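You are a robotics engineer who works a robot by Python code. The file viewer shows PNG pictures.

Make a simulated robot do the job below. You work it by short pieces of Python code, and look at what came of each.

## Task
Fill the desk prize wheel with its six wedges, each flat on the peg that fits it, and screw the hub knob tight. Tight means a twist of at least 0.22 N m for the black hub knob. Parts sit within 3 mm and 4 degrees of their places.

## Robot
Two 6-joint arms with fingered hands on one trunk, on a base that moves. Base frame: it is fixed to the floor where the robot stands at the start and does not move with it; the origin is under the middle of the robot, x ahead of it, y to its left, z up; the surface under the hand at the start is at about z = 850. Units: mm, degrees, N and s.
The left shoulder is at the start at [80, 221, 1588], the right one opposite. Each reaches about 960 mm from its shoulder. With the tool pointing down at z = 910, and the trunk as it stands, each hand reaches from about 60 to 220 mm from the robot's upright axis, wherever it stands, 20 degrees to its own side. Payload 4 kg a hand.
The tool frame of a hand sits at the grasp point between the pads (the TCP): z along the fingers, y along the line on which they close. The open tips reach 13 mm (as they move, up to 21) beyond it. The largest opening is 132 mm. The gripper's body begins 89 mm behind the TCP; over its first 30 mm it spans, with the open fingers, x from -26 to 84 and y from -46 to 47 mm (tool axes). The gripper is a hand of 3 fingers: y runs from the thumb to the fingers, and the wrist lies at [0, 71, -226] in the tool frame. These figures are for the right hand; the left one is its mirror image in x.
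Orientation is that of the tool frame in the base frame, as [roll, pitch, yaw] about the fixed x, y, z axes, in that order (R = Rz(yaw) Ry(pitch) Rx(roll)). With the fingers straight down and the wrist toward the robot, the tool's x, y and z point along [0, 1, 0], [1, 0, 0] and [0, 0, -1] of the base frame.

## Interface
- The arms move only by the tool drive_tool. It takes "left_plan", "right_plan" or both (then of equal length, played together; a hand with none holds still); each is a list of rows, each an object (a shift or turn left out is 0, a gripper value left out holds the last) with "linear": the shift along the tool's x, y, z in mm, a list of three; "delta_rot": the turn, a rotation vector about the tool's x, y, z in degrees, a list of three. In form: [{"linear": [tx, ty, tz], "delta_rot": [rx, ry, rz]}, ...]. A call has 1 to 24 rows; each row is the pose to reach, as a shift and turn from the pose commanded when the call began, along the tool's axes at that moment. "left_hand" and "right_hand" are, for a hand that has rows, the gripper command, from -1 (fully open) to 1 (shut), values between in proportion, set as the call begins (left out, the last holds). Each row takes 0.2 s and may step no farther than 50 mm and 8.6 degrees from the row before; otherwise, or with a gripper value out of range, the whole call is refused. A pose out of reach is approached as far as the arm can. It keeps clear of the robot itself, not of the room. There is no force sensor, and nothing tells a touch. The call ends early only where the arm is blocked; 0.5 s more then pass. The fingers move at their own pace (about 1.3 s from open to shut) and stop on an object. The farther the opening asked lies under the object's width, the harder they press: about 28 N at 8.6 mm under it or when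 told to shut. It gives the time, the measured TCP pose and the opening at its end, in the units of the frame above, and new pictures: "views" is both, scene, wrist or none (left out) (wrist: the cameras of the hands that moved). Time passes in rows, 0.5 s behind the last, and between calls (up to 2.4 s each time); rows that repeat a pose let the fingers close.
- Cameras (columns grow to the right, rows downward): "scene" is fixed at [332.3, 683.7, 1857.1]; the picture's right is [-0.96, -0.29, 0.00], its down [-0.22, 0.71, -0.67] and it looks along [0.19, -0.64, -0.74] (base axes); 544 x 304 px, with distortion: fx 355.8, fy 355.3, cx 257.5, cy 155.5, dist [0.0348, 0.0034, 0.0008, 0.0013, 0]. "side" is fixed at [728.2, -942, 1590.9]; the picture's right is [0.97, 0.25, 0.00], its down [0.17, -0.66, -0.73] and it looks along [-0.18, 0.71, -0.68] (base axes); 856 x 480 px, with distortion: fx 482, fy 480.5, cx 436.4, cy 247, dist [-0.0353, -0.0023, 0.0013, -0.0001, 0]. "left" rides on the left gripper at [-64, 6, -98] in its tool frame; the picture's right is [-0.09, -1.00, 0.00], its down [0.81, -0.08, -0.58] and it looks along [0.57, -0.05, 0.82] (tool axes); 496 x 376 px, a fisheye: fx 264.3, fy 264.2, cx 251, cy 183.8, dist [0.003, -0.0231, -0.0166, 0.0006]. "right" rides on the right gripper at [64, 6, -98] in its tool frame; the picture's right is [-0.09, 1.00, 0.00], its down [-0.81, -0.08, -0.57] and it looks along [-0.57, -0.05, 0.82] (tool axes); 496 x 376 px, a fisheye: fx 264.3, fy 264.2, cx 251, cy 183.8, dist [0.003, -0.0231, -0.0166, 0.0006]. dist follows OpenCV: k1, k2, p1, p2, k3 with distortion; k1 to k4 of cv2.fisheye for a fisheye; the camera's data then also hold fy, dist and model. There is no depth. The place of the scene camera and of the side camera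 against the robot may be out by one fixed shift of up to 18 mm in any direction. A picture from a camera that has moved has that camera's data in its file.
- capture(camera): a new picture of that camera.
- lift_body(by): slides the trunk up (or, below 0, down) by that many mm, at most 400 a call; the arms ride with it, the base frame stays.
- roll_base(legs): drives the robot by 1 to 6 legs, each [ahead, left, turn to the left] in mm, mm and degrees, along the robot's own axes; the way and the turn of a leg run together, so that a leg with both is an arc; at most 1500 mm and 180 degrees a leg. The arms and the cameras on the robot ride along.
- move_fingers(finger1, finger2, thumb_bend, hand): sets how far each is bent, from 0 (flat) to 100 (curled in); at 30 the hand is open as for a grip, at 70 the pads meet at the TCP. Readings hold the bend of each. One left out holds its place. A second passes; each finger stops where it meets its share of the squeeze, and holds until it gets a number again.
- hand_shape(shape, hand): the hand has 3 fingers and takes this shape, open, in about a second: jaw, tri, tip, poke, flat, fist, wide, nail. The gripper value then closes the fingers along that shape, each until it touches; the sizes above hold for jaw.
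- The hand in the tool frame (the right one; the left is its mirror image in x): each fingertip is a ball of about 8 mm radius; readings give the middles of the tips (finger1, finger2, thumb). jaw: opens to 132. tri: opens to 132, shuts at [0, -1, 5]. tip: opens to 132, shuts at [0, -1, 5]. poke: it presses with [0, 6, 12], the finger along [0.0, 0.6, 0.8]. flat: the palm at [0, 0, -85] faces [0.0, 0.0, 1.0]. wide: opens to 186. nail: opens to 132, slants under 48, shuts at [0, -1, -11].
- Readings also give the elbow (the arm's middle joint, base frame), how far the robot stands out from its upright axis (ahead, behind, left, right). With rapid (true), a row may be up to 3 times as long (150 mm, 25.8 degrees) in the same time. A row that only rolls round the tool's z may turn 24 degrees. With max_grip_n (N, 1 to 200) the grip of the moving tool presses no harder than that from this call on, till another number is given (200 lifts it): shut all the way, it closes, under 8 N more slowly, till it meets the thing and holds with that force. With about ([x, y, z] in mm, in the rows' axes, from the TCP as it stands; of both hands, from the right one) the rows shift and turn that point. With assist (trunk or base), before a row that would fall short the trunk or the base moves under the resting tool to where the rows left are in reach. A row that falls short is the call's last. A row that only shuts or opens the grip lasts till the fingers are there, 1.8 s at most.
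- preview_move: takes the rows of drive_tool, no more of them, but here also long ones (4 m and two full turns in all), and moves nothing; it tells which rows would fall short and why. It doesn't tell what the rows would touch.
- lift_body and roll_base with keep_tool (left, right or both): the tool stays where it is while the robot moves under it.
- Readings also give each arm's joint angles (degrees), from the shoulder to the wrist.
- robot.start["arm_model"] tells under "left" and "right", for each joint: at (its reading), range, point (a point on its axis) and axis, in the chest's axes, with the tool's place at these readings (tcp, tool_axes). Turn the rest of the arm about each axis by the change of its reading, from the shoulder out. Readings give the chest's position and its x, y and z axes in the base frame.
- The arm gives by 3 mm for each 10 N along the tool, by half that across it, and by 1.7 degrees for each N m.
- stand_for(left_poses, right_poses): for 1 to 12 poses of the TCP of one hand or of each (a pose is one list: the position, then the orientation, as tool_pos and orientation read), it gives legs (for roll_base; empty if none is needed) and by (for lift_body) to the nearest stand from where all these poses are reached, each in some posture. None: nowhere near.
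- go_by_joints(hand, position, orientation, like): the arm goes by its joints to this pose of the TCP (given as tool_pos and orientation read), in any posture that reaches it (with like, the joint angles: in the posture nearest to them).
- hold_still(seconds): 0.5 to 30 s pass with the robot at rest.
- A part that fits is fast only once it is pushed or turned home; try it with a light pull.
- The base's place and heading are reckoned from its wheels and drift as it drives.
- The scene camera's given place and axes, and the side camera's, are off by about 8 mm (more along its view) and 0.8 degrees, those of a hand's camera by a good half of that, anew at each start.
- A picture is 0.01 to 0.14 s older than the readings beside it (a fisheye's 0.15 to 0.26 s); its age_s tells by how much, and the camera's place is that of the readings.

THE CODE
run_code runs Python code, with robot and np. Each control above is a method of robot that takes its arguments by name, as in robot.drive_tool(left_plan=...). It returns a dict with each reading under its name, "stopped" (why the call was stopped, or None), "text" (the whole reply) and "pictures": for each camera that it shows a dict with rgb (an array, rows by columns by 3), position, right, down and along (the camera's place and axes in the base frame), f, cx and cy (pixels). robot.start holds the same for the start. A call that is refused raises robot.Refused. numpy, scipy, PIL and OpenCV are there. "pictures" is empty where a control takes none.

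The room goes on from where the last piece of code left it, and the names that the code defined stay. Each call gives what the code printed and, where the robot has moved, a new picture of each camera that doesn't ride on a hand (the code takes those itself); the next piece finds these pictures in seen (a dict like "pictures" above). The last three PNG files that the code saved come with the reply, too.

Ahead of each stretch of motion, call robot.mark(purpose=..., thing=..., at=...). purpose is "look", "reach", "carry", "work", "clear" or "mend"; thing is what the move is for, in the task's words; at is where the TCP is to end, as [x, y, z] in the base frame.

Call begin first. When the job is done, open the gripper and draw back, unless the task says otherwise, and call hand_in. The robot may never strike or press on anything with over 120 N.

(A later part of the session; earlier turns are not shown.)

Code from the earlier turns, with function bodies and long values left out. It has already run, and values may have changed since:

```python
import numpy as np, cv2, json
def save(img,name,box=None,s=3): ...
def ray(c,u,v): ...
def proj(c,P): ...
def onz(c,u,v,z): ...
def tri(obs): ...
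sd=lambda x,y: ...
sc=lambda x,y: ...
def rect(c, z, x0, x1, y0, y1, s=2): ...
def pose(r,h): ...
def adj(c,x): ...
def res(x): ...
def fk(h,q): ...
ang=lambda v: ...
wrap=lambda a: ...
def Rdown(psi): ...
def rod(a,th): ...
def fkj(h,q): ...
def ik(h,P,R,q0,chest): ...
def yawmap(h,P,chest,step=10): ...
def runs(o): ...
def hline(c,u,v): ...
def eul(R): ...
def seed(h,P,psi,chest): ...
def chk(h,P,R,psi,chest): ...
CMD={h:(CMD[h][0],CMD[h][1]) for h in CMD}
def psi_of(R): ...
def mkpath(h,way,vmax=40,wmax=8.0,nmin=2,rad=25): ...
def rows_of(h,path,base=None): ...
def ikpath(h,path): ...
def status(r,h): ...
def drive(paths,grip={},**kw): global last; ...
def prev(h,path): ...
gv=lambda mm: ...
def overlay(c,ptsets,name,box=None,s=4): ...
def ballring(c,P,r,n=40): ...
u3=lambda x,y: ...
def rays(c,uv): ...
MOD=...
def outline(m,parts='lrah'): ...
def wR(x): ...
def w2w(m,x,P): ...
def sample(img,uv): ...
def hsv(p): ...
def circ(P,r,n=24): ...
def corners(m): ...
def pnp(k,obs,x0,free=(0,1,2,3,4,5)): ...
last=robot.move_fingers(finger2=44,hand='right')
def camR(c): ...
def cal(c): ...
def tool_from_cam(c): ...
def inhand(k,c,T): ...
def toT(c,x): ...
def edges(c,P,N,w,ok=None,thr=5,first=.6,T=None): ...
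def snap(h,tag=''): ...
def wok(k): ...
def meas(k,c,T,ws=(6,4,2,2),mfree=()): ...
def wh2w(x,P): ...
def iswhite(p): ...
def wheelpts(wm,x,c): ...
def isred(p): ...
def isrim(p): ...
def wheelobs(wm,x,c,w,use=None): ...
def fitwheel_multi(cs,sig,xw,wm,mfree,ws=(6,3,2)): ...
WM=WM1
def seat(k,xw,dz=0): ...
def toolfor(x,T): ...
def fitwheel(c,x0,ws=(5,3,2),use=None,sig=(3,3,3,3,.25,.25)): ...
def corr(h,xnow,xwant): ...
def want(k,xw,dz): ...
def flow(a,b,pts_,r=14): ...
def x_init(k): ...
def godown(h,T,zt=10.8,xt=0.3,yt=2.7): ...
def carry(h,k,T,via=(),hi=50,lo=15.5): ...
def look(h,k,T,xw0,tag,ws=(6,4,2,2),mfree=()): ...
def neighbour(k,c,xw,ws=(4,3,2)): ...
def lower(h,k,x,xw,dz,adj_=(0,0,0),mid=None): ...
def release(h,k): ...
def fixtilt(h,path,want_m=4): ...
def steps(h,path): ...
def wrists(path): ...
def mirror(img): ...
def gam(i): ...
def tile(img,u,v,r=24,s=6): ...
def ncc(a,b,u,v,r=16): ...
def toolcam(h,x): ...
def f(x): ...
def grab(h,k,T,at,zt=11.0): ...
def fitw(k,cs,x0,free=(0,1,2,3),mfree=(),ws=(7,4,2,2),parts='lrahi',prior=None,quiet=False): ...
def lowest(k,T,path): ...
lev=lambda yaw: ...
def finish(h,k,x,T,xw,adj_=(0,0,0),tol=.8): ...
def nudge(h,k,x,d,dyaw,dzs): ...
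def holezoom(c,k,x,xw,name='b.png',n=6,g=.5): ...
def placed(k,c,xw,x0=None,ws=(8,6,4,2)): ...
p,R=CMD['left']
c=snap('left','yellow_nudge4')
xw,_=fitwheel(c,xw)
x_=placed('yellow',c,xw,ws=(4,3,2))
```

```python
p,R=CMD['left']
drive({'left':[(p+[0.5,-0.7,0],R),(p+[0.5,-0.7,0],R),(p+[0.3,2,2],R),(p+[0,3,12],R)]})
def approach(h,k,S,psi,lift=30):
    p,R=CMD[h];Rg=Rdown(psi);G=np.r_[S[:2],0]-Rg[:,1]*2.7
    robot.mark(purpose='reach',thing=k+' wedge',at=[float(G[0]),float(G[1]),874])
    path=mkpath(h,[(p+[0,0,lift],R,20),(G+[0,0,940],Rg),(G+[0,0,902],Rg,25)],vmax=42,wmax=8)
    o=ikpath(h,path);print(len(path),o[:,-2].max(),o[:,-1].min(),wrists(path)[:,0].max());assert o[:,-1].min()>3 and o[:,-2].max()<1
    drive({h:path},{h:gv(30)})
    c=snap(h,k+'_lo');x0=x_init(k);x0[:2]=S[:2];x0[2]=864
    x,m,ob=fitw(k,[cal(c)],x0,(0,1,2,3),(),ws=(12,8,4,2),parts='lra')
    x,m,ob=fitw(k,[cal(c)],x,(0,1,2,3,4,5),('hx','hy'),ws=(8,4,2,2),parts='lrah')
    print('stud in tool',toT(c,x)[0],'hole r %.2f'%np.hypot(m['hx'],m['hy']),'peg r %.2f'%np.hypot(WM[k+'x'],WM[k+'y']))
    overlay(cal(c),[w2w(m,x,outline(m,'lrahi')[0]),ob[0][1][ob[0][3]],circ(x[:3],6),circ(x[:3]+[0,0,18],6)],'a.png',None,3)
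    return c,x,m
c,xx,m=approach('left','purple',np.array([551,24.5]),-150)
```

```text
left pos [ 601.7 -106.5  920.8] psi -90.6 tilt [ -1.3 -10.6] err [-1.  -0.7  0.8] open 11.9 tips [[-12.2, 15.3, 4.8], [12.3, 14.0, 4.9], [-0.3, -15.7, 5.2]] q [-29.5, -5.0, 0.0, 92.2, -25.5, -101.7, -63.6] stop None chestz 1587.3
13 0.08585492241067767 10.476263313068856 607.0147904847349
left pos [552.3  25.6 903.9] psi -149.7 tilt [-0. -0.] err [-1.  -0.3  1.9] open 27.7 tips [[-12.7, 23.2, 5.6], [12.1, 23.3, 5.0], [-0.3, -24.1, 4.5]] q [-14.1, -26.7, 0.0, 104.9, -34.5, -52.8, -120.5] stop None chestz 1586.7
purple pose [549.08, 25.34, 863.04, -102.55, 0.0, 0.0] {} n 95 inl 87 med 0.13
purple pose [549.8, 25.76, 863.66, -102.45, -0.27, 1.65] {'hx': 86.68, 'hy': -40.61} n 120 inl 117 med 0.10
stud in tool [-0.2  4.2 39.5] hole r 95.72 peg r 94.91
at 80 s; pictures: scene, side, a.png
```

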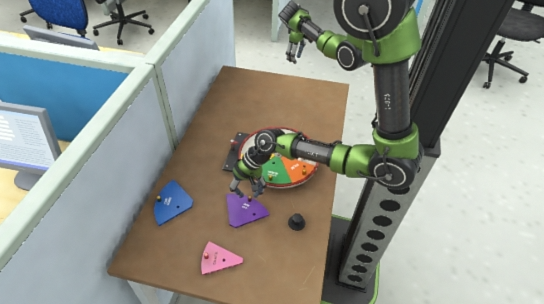

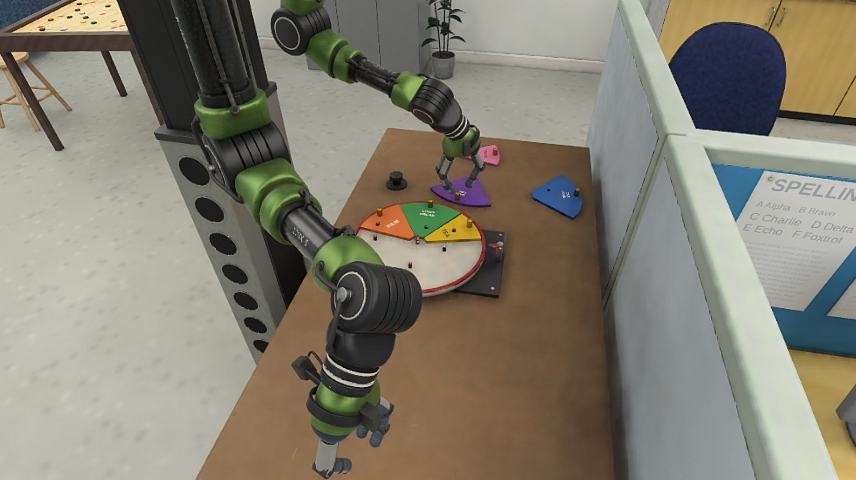

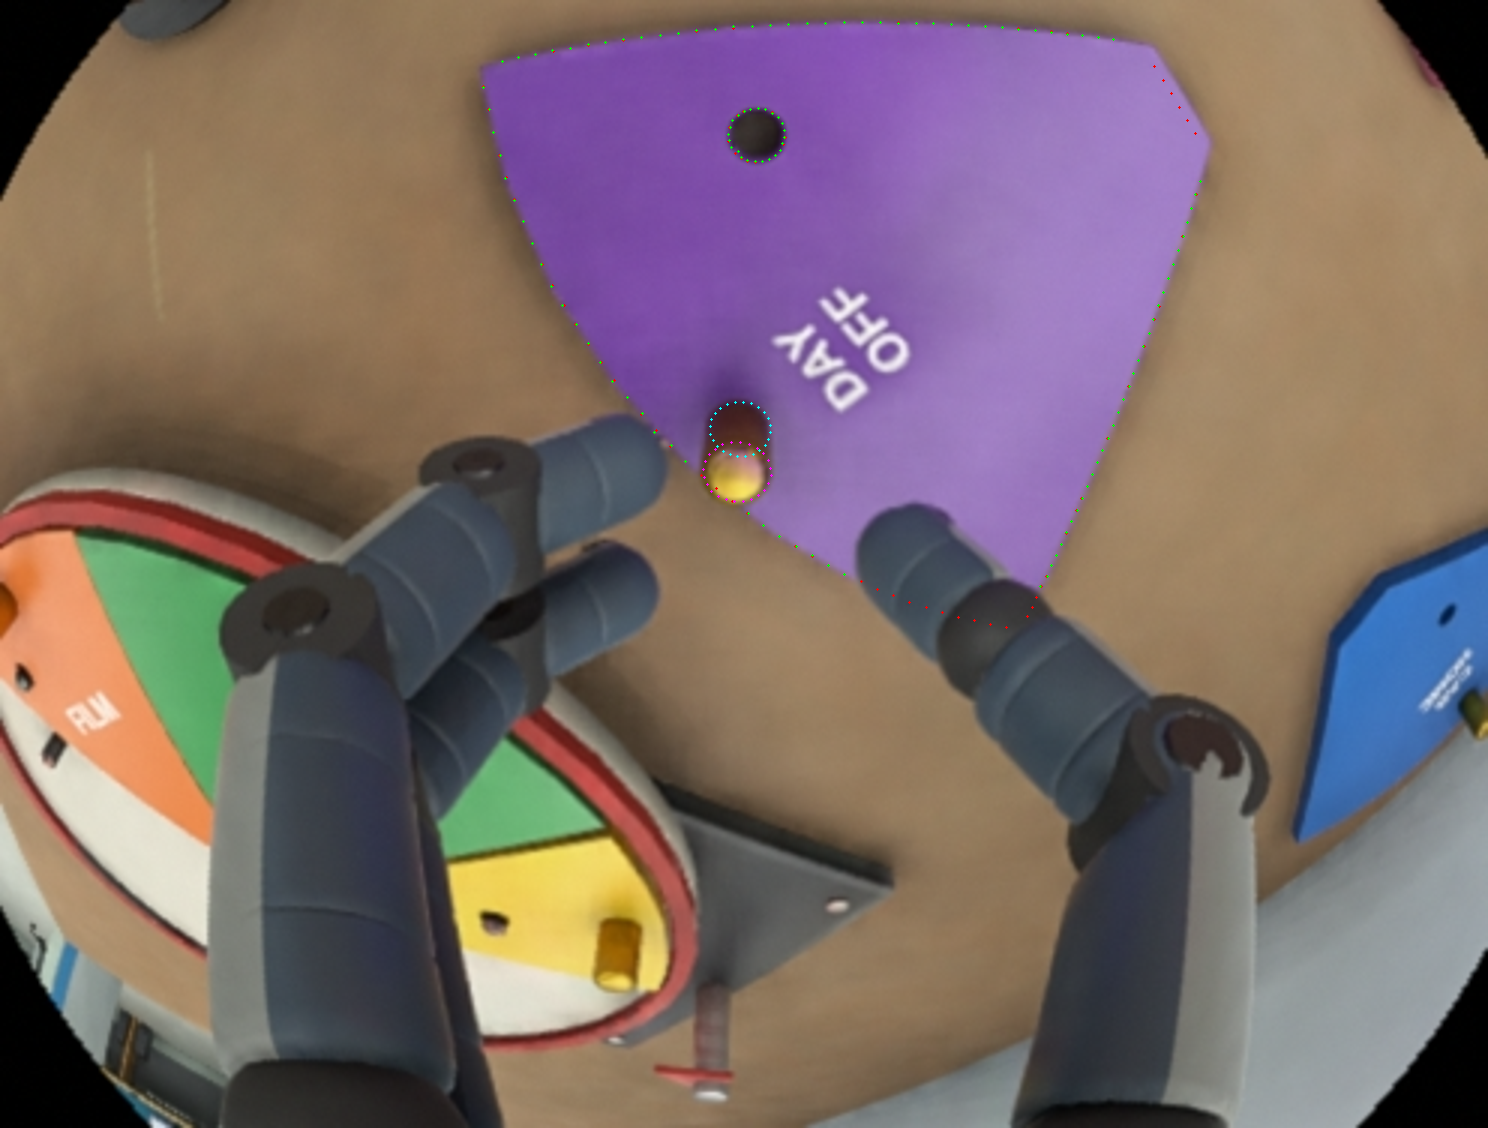

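```python
MOD['purple'].update(hx=m['hx'],hy=m['hy'],xi=17.3)
for k in MOD:
    for a_ in('R','xi','hx','hy','rh','sx'): MOD[k][a_]*=0.993
TH=8.0
xx,m,ob=fitw('purple',[cal(c)],xx,(0,1,2,3,4,5),(),ws=(3,2,2));TG=toT(c,xx);print(TG[0])
def grab(h,k,T,at,zt=8.8):
    s=1 if h=='right' else -1
    godown(h,T,zt,xt=.6,yt=3.0)
    drive({h:[CMD[h]]*2},{h:gv(2.5)},max_grip_n=10);print(last[h+'_bend'])
    c=snap(h,k+'_grip');x,T,_,_=meas(k,c,(np.array([.6*s,3,8.5]),T[1]),ws=(8,5,3,2,2))
    robot.mark(purpose='carry',thing=k+' wedge',at=at)
    p,R=CMD[h];drive({h:mkpath(h,[(p+[0,0,22],R)],vmax=10)});print(last[h+'_bend'])
    c=snap(h,k+'_lift');x,T,m,ob=meas(k,c,T,ws=(10,6,4,2,2))
    overlay(cal(c),[w2w(m,x,outline(m)[0])],'a.png',None,3)
    return c,x,T
c,xx,TG=grab('left','purple',TG,[394,-250,903])
```

```text
purple pose [549.56, 26.16, 864.65, -102.45, -0.2, 1.67] {} n 126 inl 117 med 0.11
[-0.7  4.2 38.5]
left pos [553.1  24.9 872.3] psi -149.7 tilt [0.1 0.1] err [ 0.9 -0.4  0. ] open 27.8 tips [[-12.7, 23.2, 5.6], [12.1, 23.3, 5.0], [-0.3, -24.1, 4.5]] q [-14.3, -25.3, 0.0, 98.8, -36.9, -49.0, -116.7] stop None chestz 1586.7
left pos [552.7  25.  872.7] psi -149.7 tilt [-0. -0.] err [ 0.5 -0.3  0.4] open 0.4 tips [[-12.3, 8.7, 6.1], [11.4, 8.3, 5.9], [-0.6, -11.9, 4.4]] q [-14.3, -25.3, 0.0, 98.9, -36.8, -49.1, -116.9] stop None chestz 1586.7
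[69.0, 69.0, 70.0]
purple pose [550.88, 24.96, 864.09, -102.43, -0.14, 1.6] {} n 117 inl 109 med 0.14
  in tool [-0.39, 2.34, 8.51] yaw in tool 42.69 slope along mid (deg, + = apex low) 0.48, across -1.53
left pos [552.9  24.6 895. ] psi -149.7 tilt [-0. -0.] err [ 0.7 -0.7  0.7] open 1.6 tips [[-12.4, 8.5, 5.1], [12.5, 7.7, 5.0], [-0.6, -8.9, 2.4]] q [-14.5, -26.4, 0.0, 103.3, -35.2, -51.9, -119.2] stop None chestz 1586.7
[70.0, 70.0, 69.0]
purple pose [549.25, 23.11, 885.38, -103.09, -1.55, 0.45] {} n 116 inl 99 med 0.12
  in tool [-0.03, 3.1, 7.7] yaw in tool 43.39 slope along mid (deg, + = apex low) 1.61, across -0.09
at 84 s; pictures: scene, side, a.png
```

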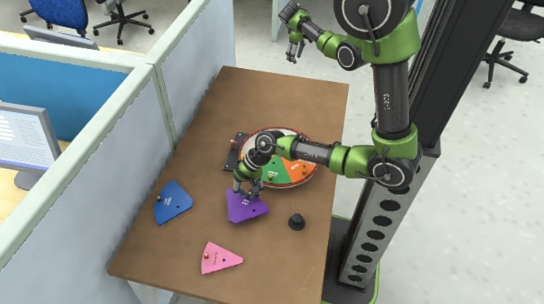

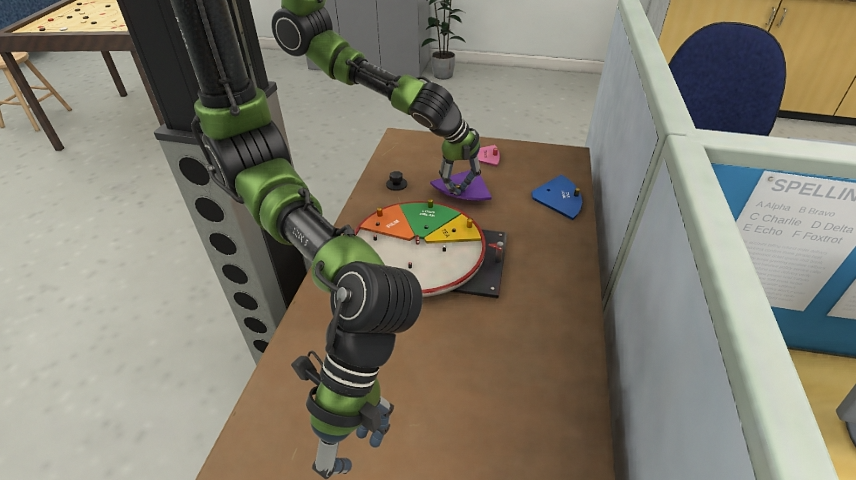

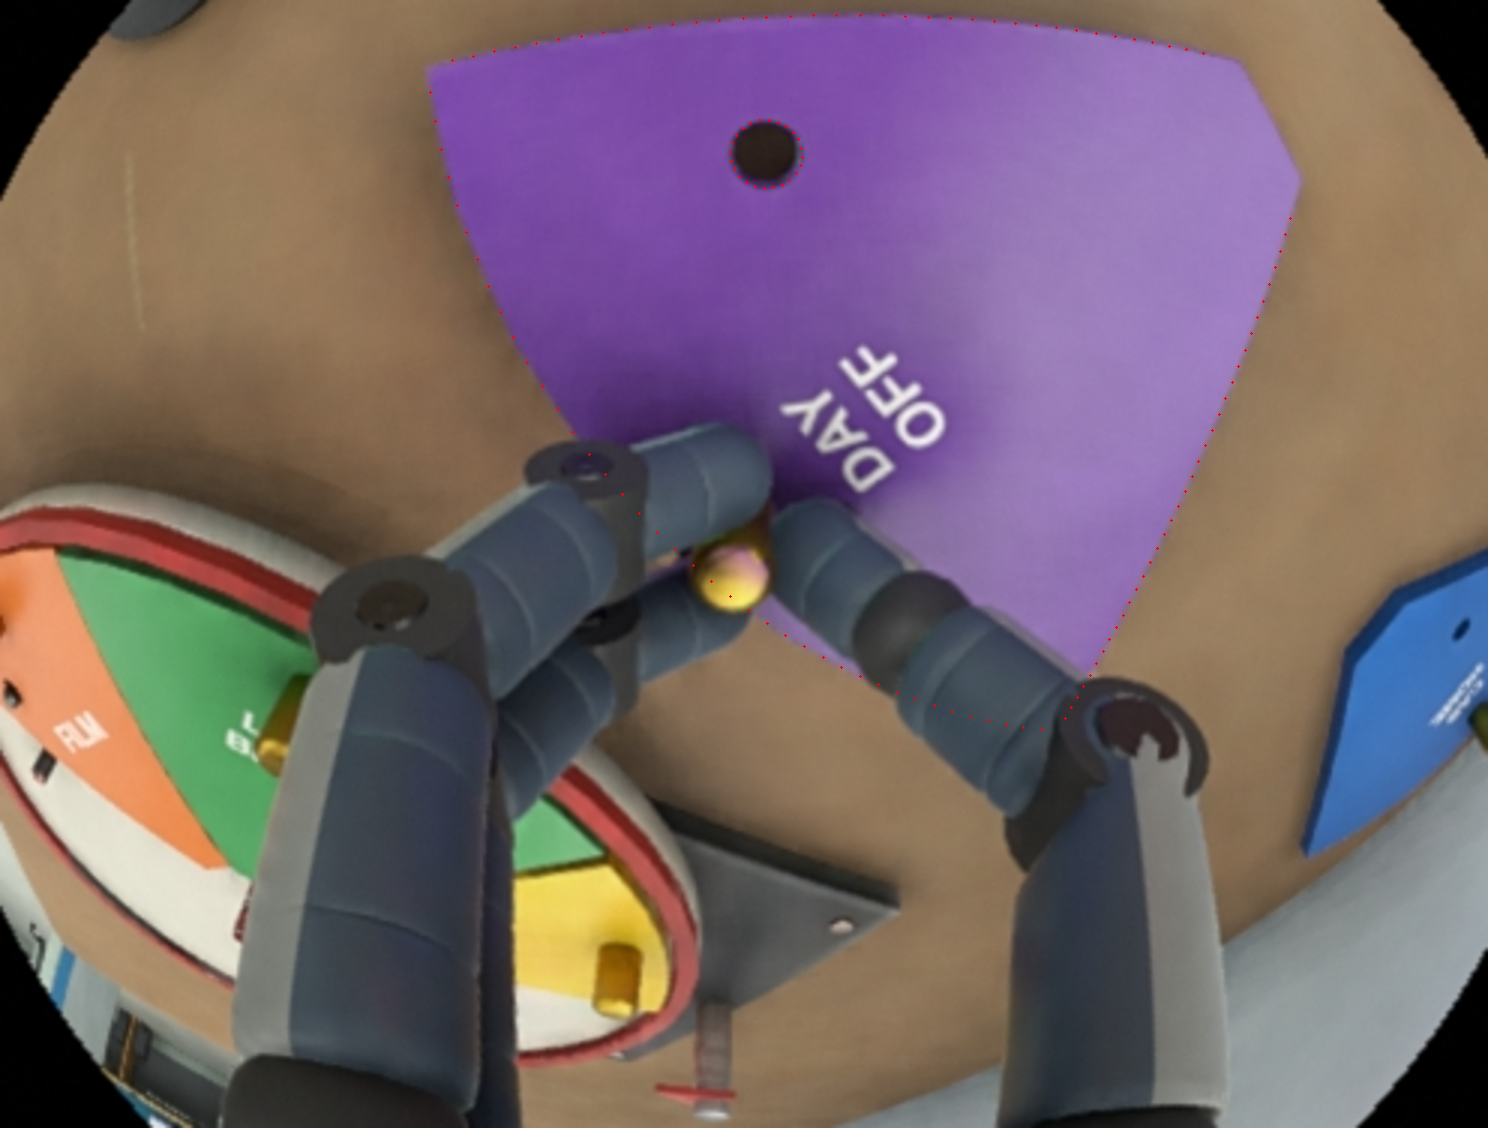

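```python
XW=np.array([503.6,-186.3,887.5,-0.2,0,0])
path=carry('left','purple',TG,hi=45,lo=15);t=prev('left',path);print(t);assert 'every row' in t
drive({'left':path})
def look(h,k,T,xw0,tag,ws=(6,4,2,2),mfree=()):
    c=snap(h,tag);x,T,m,ob=meas(k,c,T,ws=ws,mfree=mfree);xw,Ew=fitwheel(c,xw0,sig=(3,3,3,3,1,1));cc=cal(c)
    overlay(cc,[wheelpts(WM,xw,cc)[0],Ew,w2w(m,x,outline(m)[0])],'a.png',None,3)
    s=want(k,xw,0);hb=[m['hx'],m['hy'],-TH];pg=wh2w(xw,[WM[k+'x'],WM[k+'y'],0])[0];hole=wR(xw).T@(w2w(m,x,hb)[0]-pg)
    dR=wR(xw)[:,2]-wR(x)[:,2]
    print('hole bottom off peg',(rod(np.array([0,0,1.]),np.radians(xw[3]))@hole).round(2).tolist(),'stud',(x[:3]-s[:3]).round(2).tolist(),'yaw %.2f'%wrap(x[3]-s[3]),'tilt',(x[4:]-s[4:]).round(2).tolist())
    holezoom(c,k,x,xw,n=4)
    return c,x,T,xw
def want(k,xw,dz):
    m=MOD[k];x=seat(k,xw,dz);x[4:]=xw[4:]
    x[:3]+=wh2w(xw,[WM[k+'x'],WM[k+'y'],dz])[0]-w2w(m,x,[m['hx'],m['hy'],-TH])[0];return x
c,xx,TG,xw=look('left','purple',TG,XW,'purple_hov');neighbour('orange',c,xw,ws=(6,4,2))
```

```text
15 ik err 0.3 margin 21.3 [ 397.1 -250.2  918.3] 163.27276920316996
every row is in reach
left fingertips at the last pose, as now bent (base frame): [[393.0, -237.0, 912.0], [387.0, -260.0, 912.0], [406.0, -253.0, 914.0]]
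left pos [ 396.2 -250.1  916.7] psi 163.4 tilt [1.4 1.1] err [-0.9  0.1 -1.6] open 0.5 tips [[-12.4, 8.5, 5.1], [12.5, 7.7, 5.0], [-0.5, -8.6, 4.4]] q [-86.3, -15.7, 0.0, 99.5, -40.6, -73.2, -102.3] stop None chestz 1586.7
purple pose [392.39, -248.73, 908.95, -150.44, -0.03, 1.28] {} n 104 inl 93 med 0.12
  in tool [-0.01, 3.35, 7.83] yaw in tool 43.89 slope along mid (deg, + = apex low) 1.12, across -0.60
wheel [502.61, -187.47, 884.1, -0.22, 1.19, 0.69] {np.str_('blue'): (2, 0.19), np.str_('pink'): (18, 0.32), np.str_('ro'): (18, 0.14), np.str_('screw'): (13, 0.69)}
hole bottom off peg [-0.98, 1.85, 15.46] stud [-1.02, 1.77, 16.84] yaw -0.33 tilt [-1.22, 0.58]
  placed orange n 7 radial 0.94  lateral(ccw) inner -0.96 outer -0.34  yaw 0.29
at 88 s; pictures: scene, side, a.png, b.png
```

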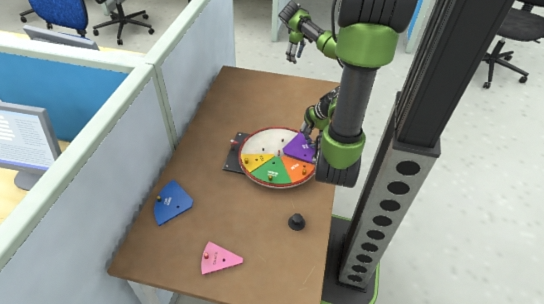

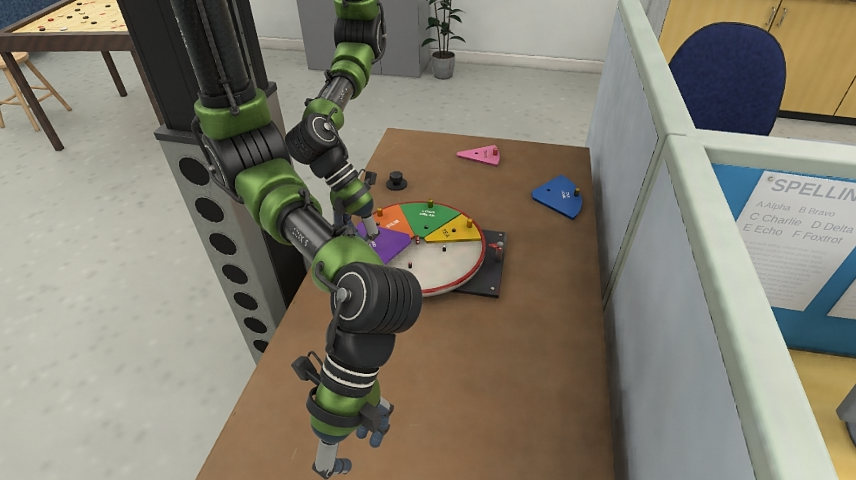

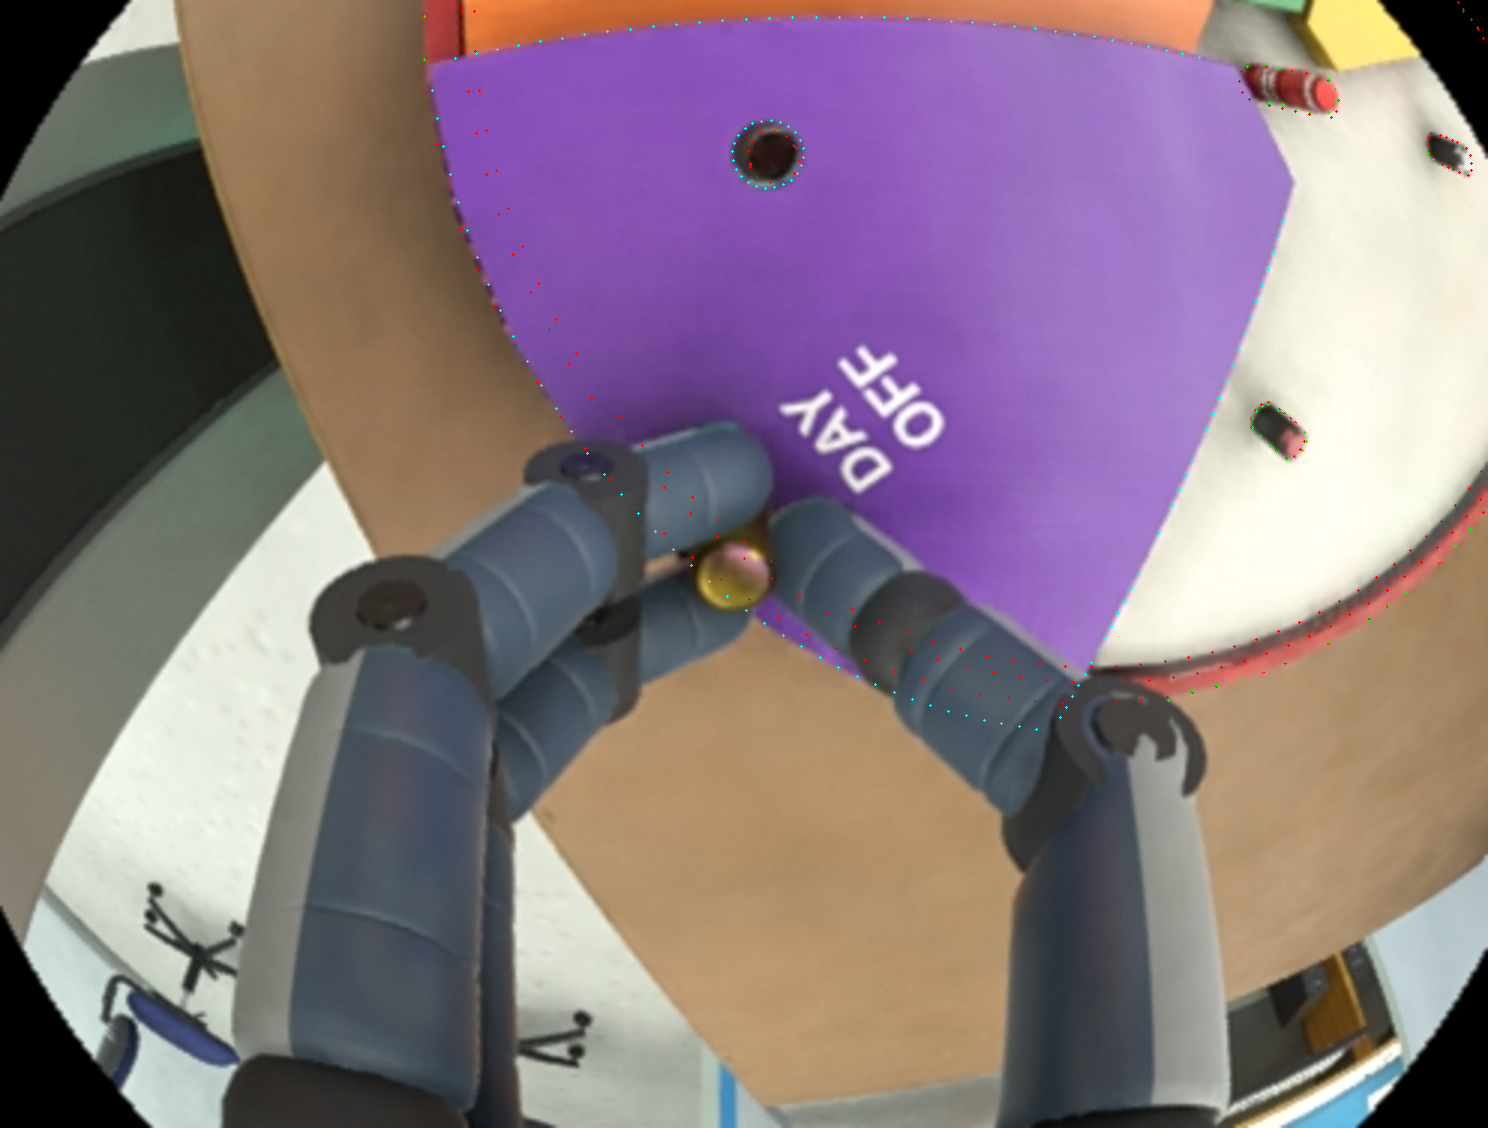

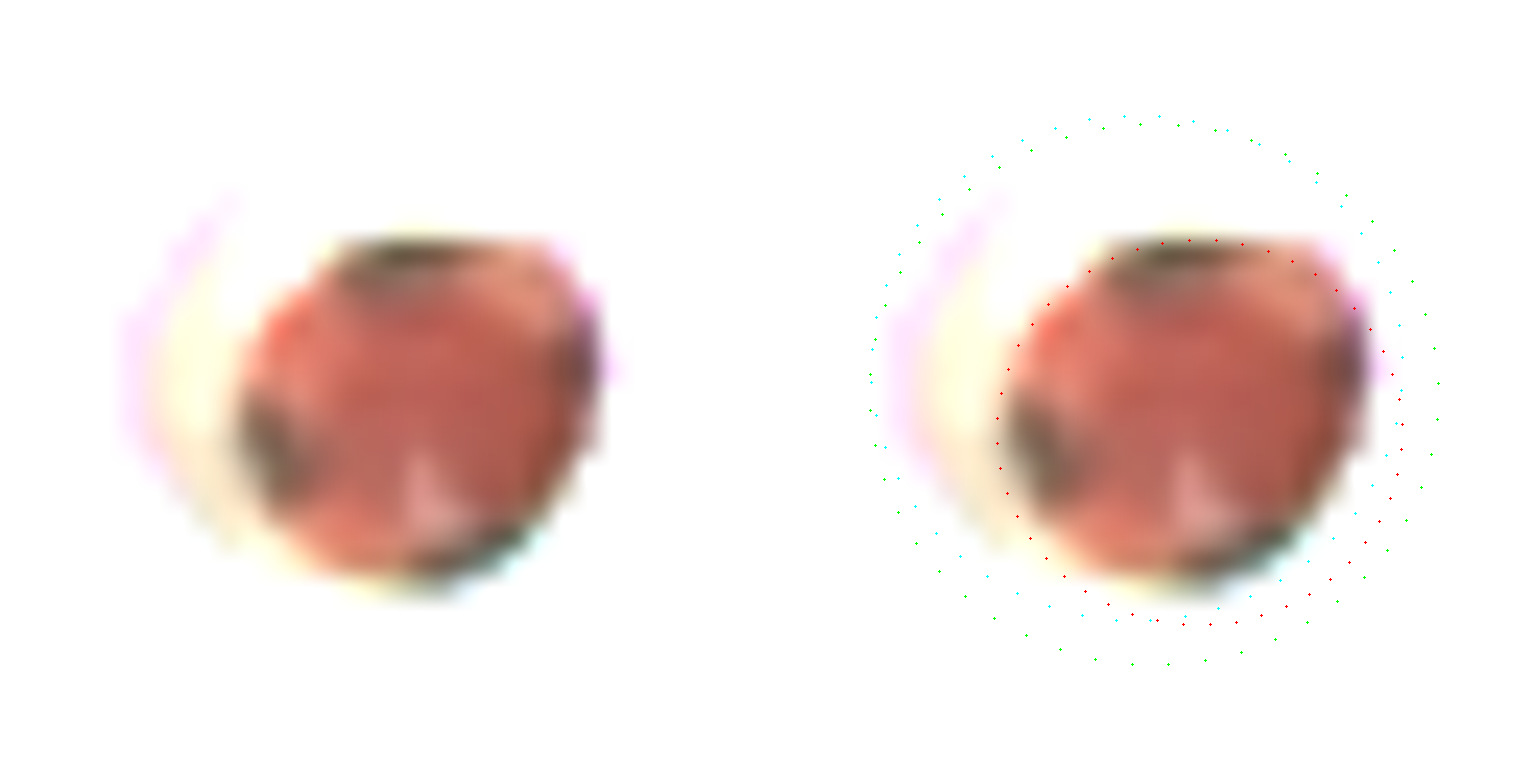

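```python
def target(k,xw,dz,d=(0,0),dyaw=0):
    m=MOD[k];x=want(k,xw,dz);hb=[m['hx'],m['hy'],-TH];H=w2w(m,x,hb)[0];x[3]+=dyaw;x[:3]+=H-w2w(m,x,hb)[0]+[d[0],d[1],0];return x
def moveto(h,x,xt,n=3): 
    pa,Ra=corr(h,x,xt);path=mkpath(h,[(pa,Ra)],vmax=4,wmax=2);return drive({h:path+[path[-1]]})
moveto('left',xx,target('purple',xw,13,(0,-.3),.7))
c,xx,TG,xw=look('left','purple',TG,xw,'purple_hov2')
```

```text
left pos [ 399.3 -253.2  914.1] psi 164.0 tilt [2.2 2.1] err [ 0.4 -0.4 -0.3] open 0.5 tips [[-12.4, 8.5, 5.1], [12.5, 7.7, 5.0], [-0.5, -8.6, 4.4]] q [-86.6, -14.4, 0.0, 97.7, -41.4, -74.2, -101.7] stop None chestz 1587.5
purple pose [395.8, -250.97, 905.5, -149.83, 1.07, 0.88] {} n 106 inl 81 med 0.22
  in tool [-0.07, 3.22, 7.35] yaw in tool 43.94 slope along mid (deg, + = apex low) 0.23, across -1.37
wheel [503.85, -187.09, 886.12, -0.6, 1.37, 0.35] {np.str_('pink'): (18, 0.43), np.str_('rf'): (2, 0.16), np.str_('ro'): (25, 0.14), np.str_('screw'): (13, 0.44)}
hole bottom off peg [0.84, -1.14, 11.81] stud [1.62, -1.56, 12.19] yaw 0.66 tilt [-0.3, 0.53]
at 88 s; pictures: scene, side, a.png, b.png
```

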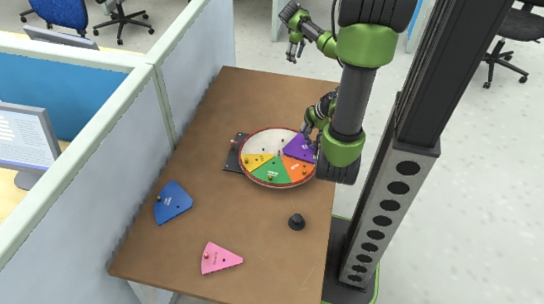

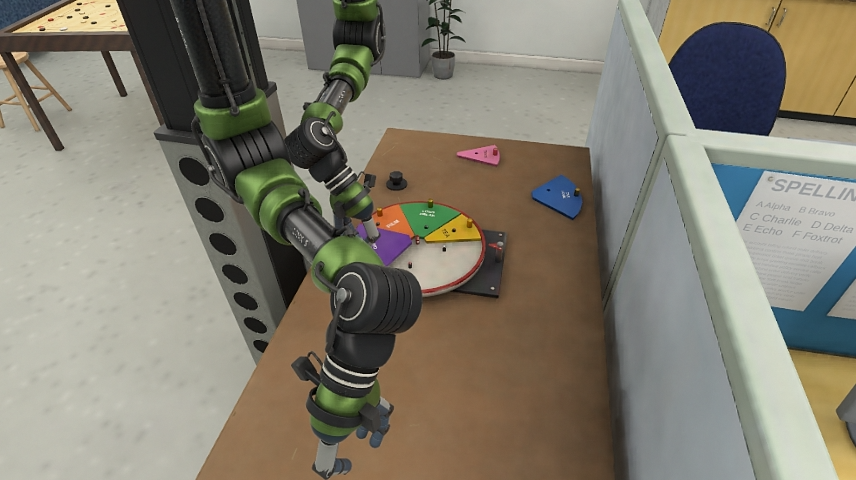

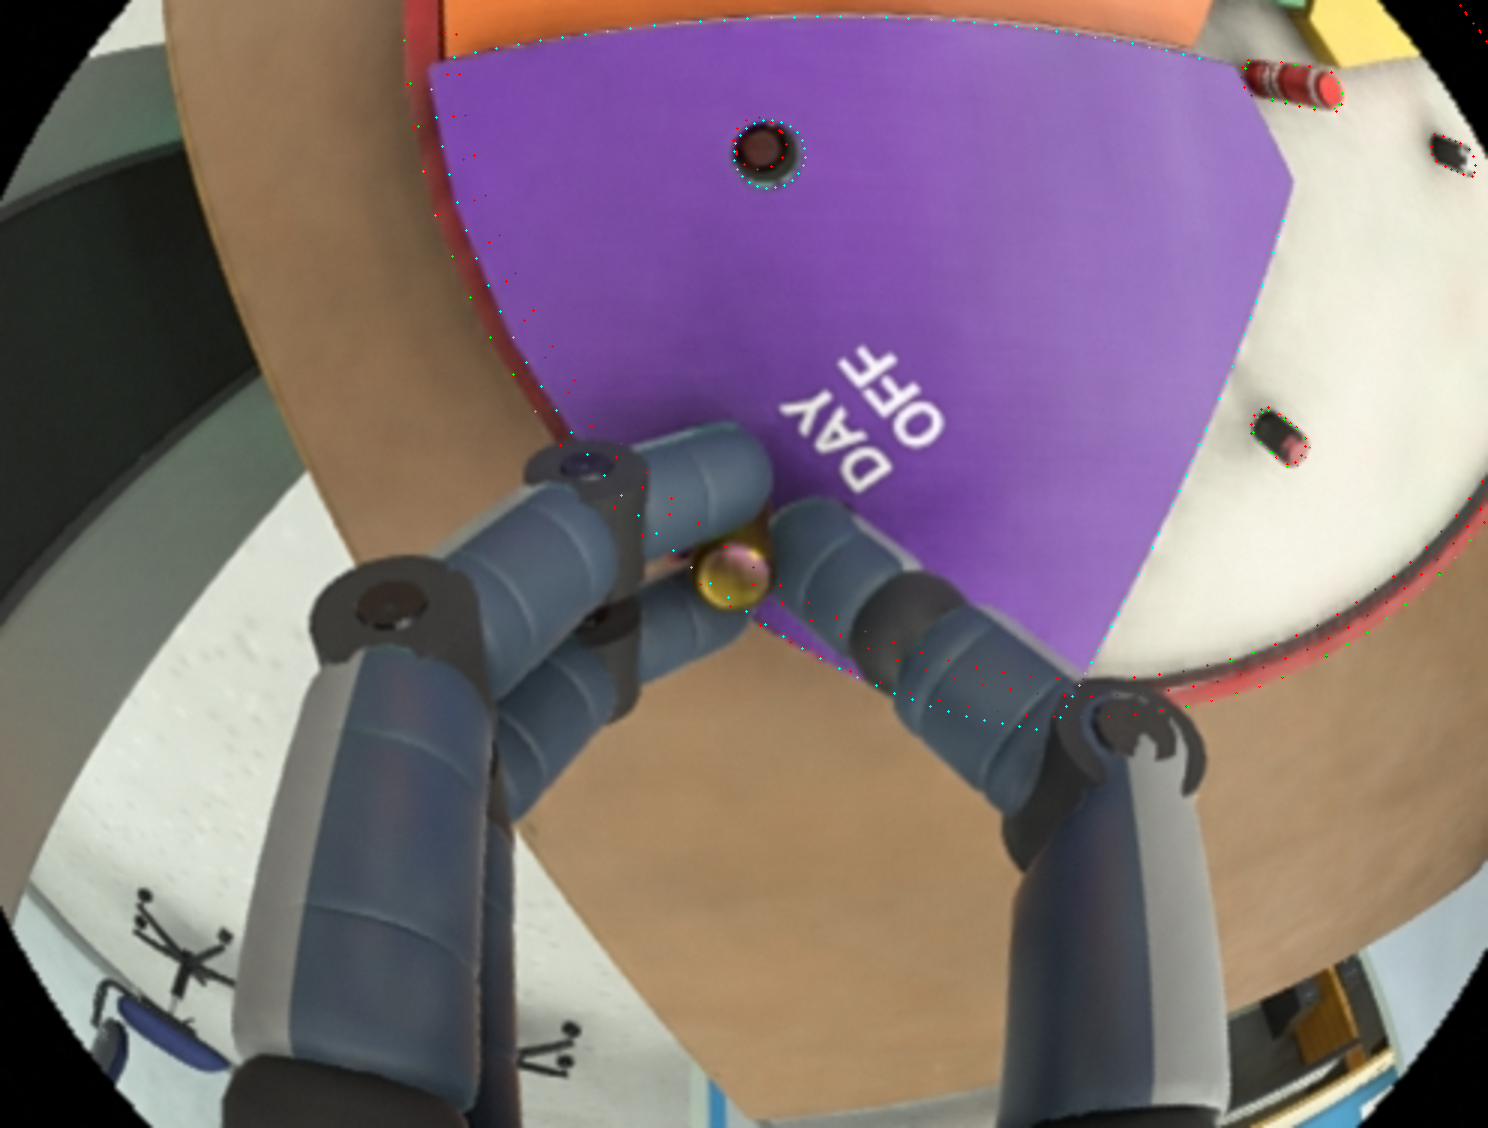

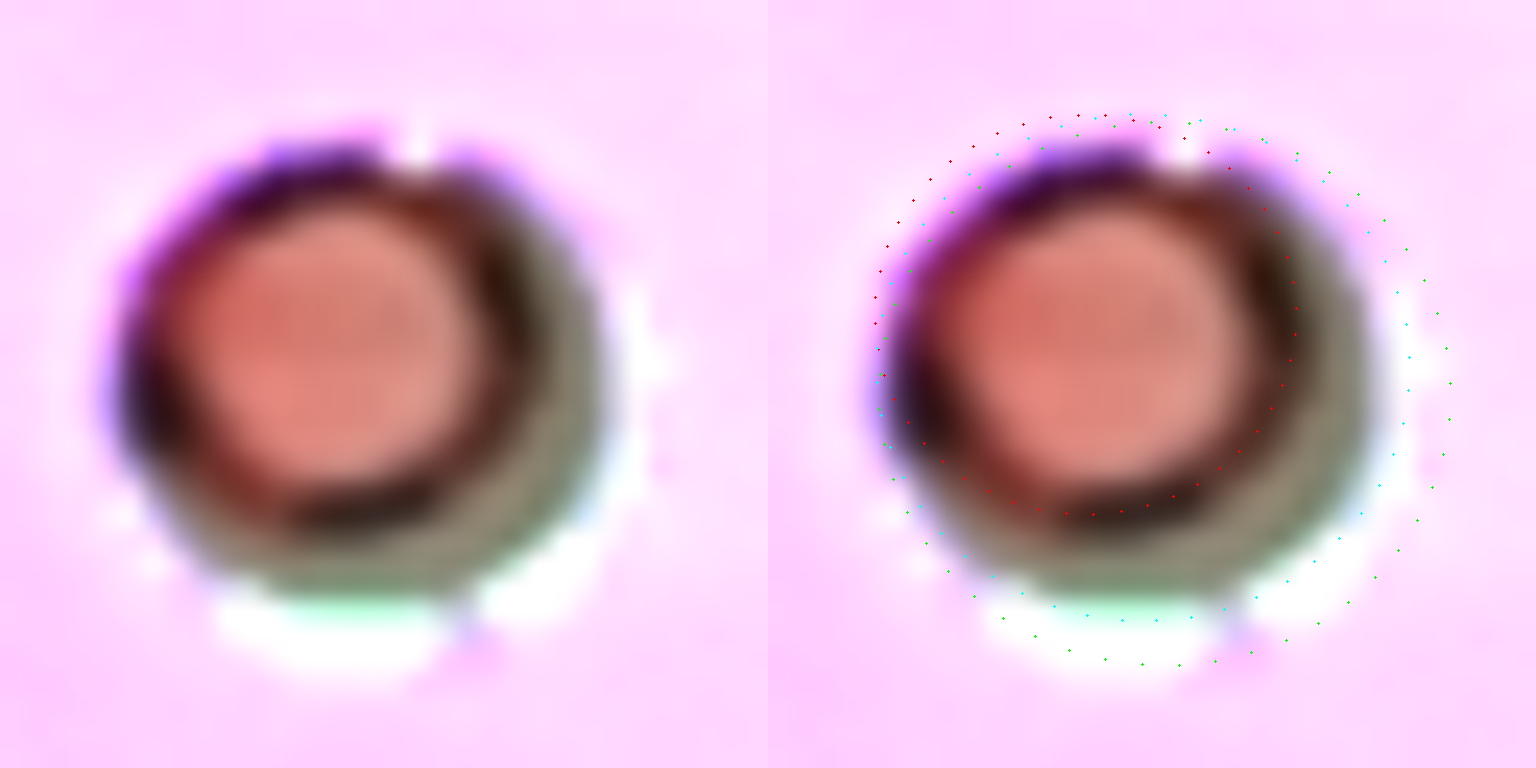

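```python
nudge('left','purple',xx,(-.9,.6),0,[0,0,-1.5,-3,-3])
c,xx,TG,xw=look('left','purple',TG,xw,'purple_mid');neighbour('orange',c,xw,ws=(4,3,2))
```

```text
left pos [ 398.1 -251.7  910. ] psi 164.0 tilt [2.2 2.1] err [ 0.1  0.5 -1.4] open 0.5 tips [[-12.0, 6.8, 4.4], [12.5, 7.7, 5.0], [-0.5, -8.6, 4.4]] q [-86.6, -14.5, 0.0, 97.3, -41.5, -73.8, -101.4] stop None chestz 1587.5
purple pose [396.42, -250.1, 902.37, -149.75, 0.87, 0.65] {} n 107 inl 93 med 0.12
  in tool [0.04, 3.24, 7.57] yaw in tool 43.85 slope along mid (deg, + = apex low) 0.13, across -1.08
wheel [504.15, -187.55, 884.62, -0.1, 1.46, 0.44] {np.str_('pink'): (18, 0.34), np.str_('rf'): (1, 0.03), np.str_('ro'): (27, 0.15), np.str_('screw'): (11, 0.9)}
hole bottom off peg [1.04, 0.97, 9.88] stud [1.38, 0.72, 10.51] yaw 0.25 tilt [-0.59, 0.21]
  placed orange n 6 radial 1.12  lateral(ccw) inner -1.46 outer -1.11  yaw 0.17
at 90 s; pictures: scene, side, a.png, b.png
```

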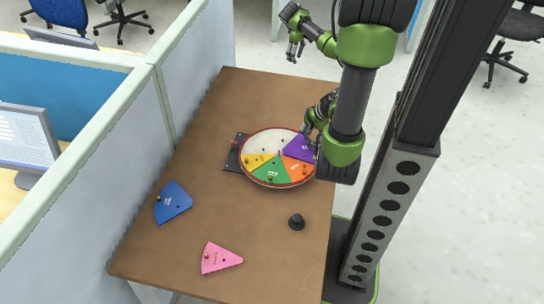

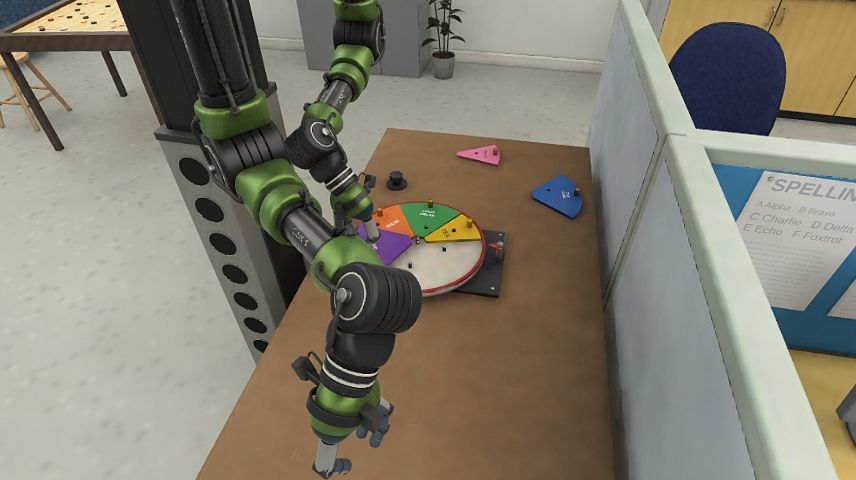

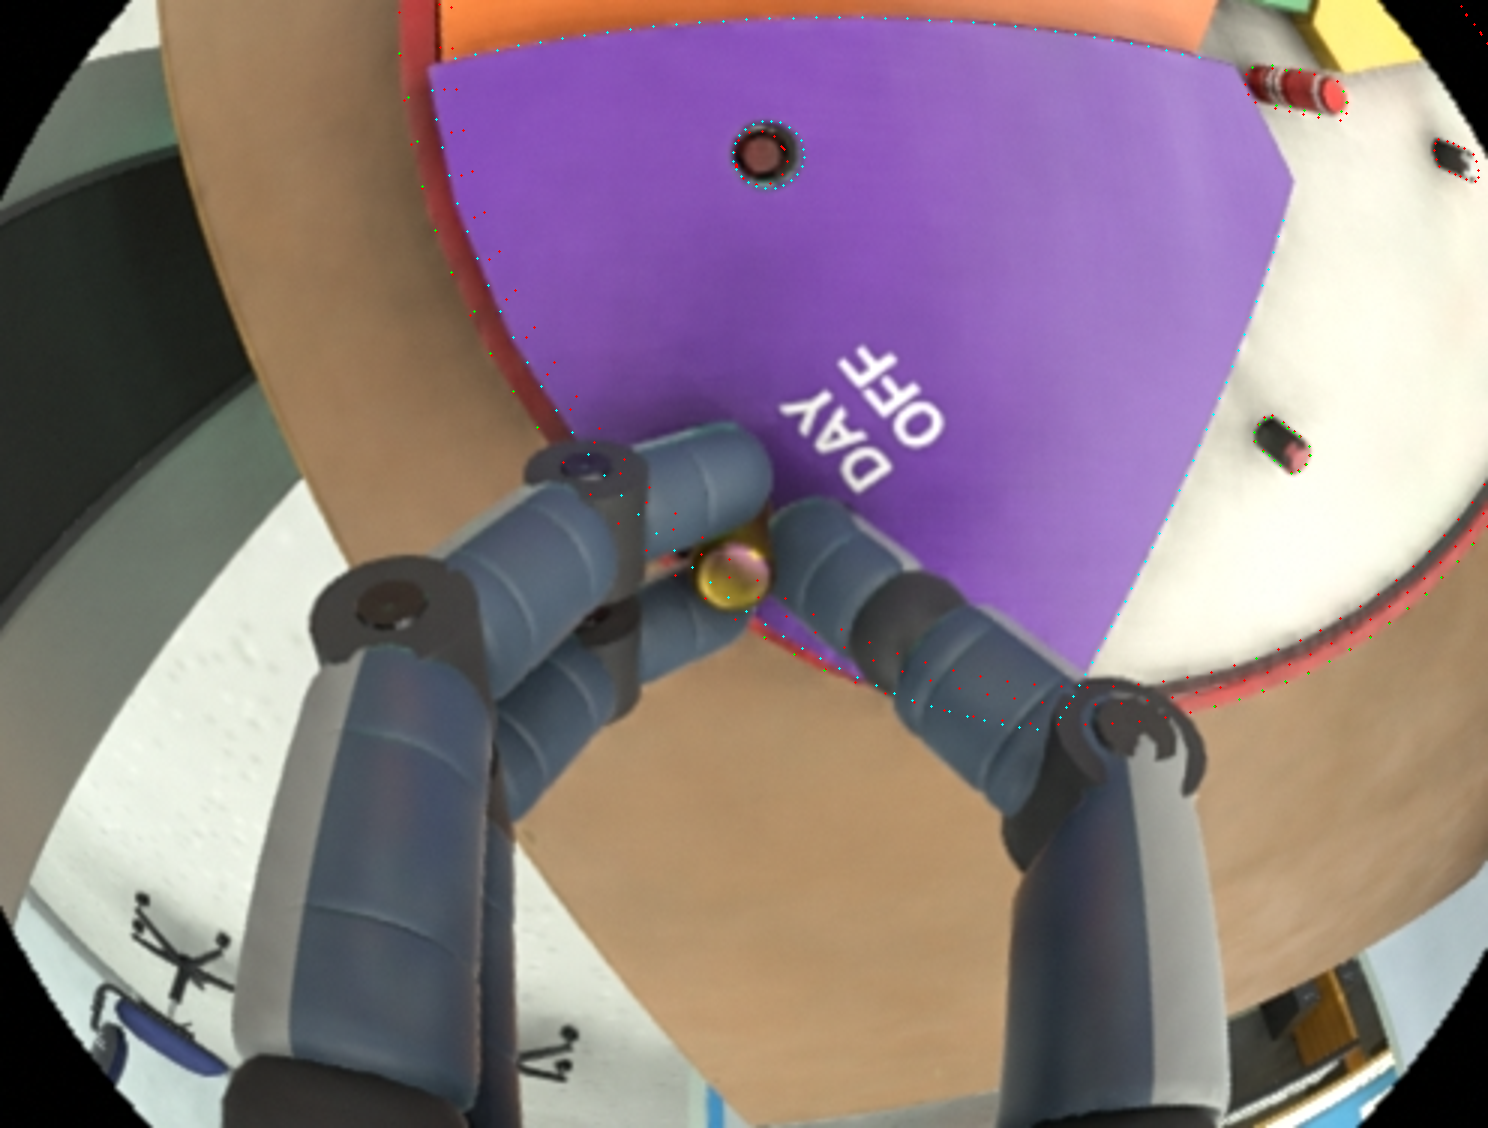

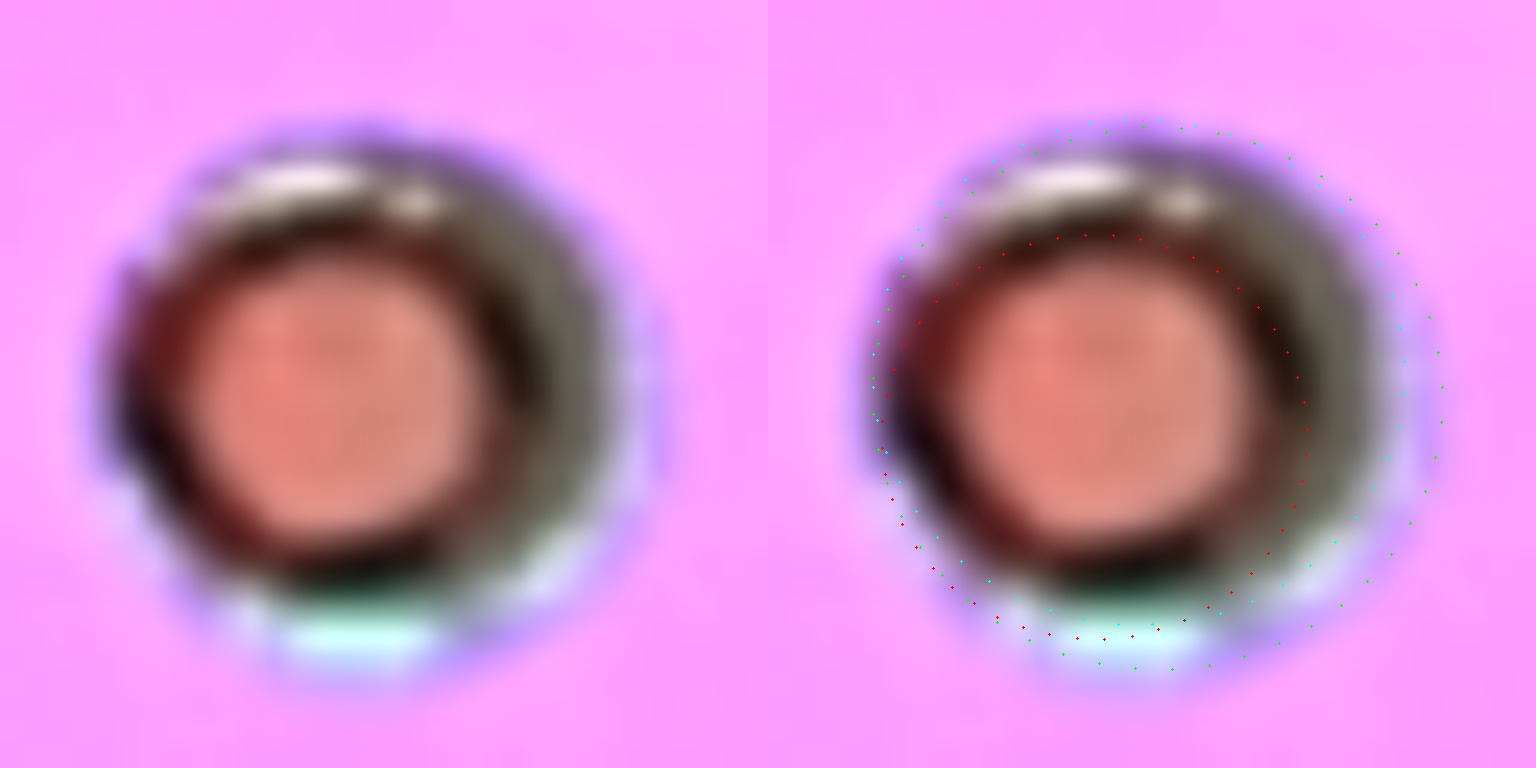

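```python
nudge('left','purple',xx,(-1.0,-.7),.3,[0,-1,-3,-5,-7,-9,-9.6,-9.6])
c,xx,TG,xw=look('left','purple',TG,xw,'purple_in');neighbour('orange',c,xw,ws=(4,3,2))
```

```text
left pos [ 397.8 -253.9  901.2] psi 164.5 tilt [1.9 2.1] err [ 0.5 -0.9 -0.6] open 0.6 tips [[-12.0, 6.8, 4.4], [12.5, 7.3, 5.2], [-0.5, -8.6, 4.4]] q [-86.6, -13.8, 0.0, 95.3, -41.7, -73.1, -100.1] stop None chestz 1586.2
purple pose [395.13, -250.38, 894.85, -149.49, 1.63, 0.41] {} n 112 inl 95 med 0.11
  in tool [-0.14, 3.87, 7.75] yaw in tool 44.06 slope along mid (deg, + = apex low) -0.47, across -1.61
wheel [504.09, -186.6, 886.98, -0.6, 1.3, 0.57] {np.str_('pink'): (18, 0.47), np.str_('rf'): (1, 0.06), np.str_('ro'): (29, 0.18), np.str_('screw'): (15, 0.36)}
hole bottom off peg [-0.27, -1.16, 0.58] stud [0.68, -1.47, 0.19] yaw 1.02 tilt [0.33, -0.16]
  placed orange n 3 radial 1.23  lateral(ccw) inner 0.61 outer 0.58  yaw -0.02
at 92 s; pictures: scene, side, a.png, b.png
```

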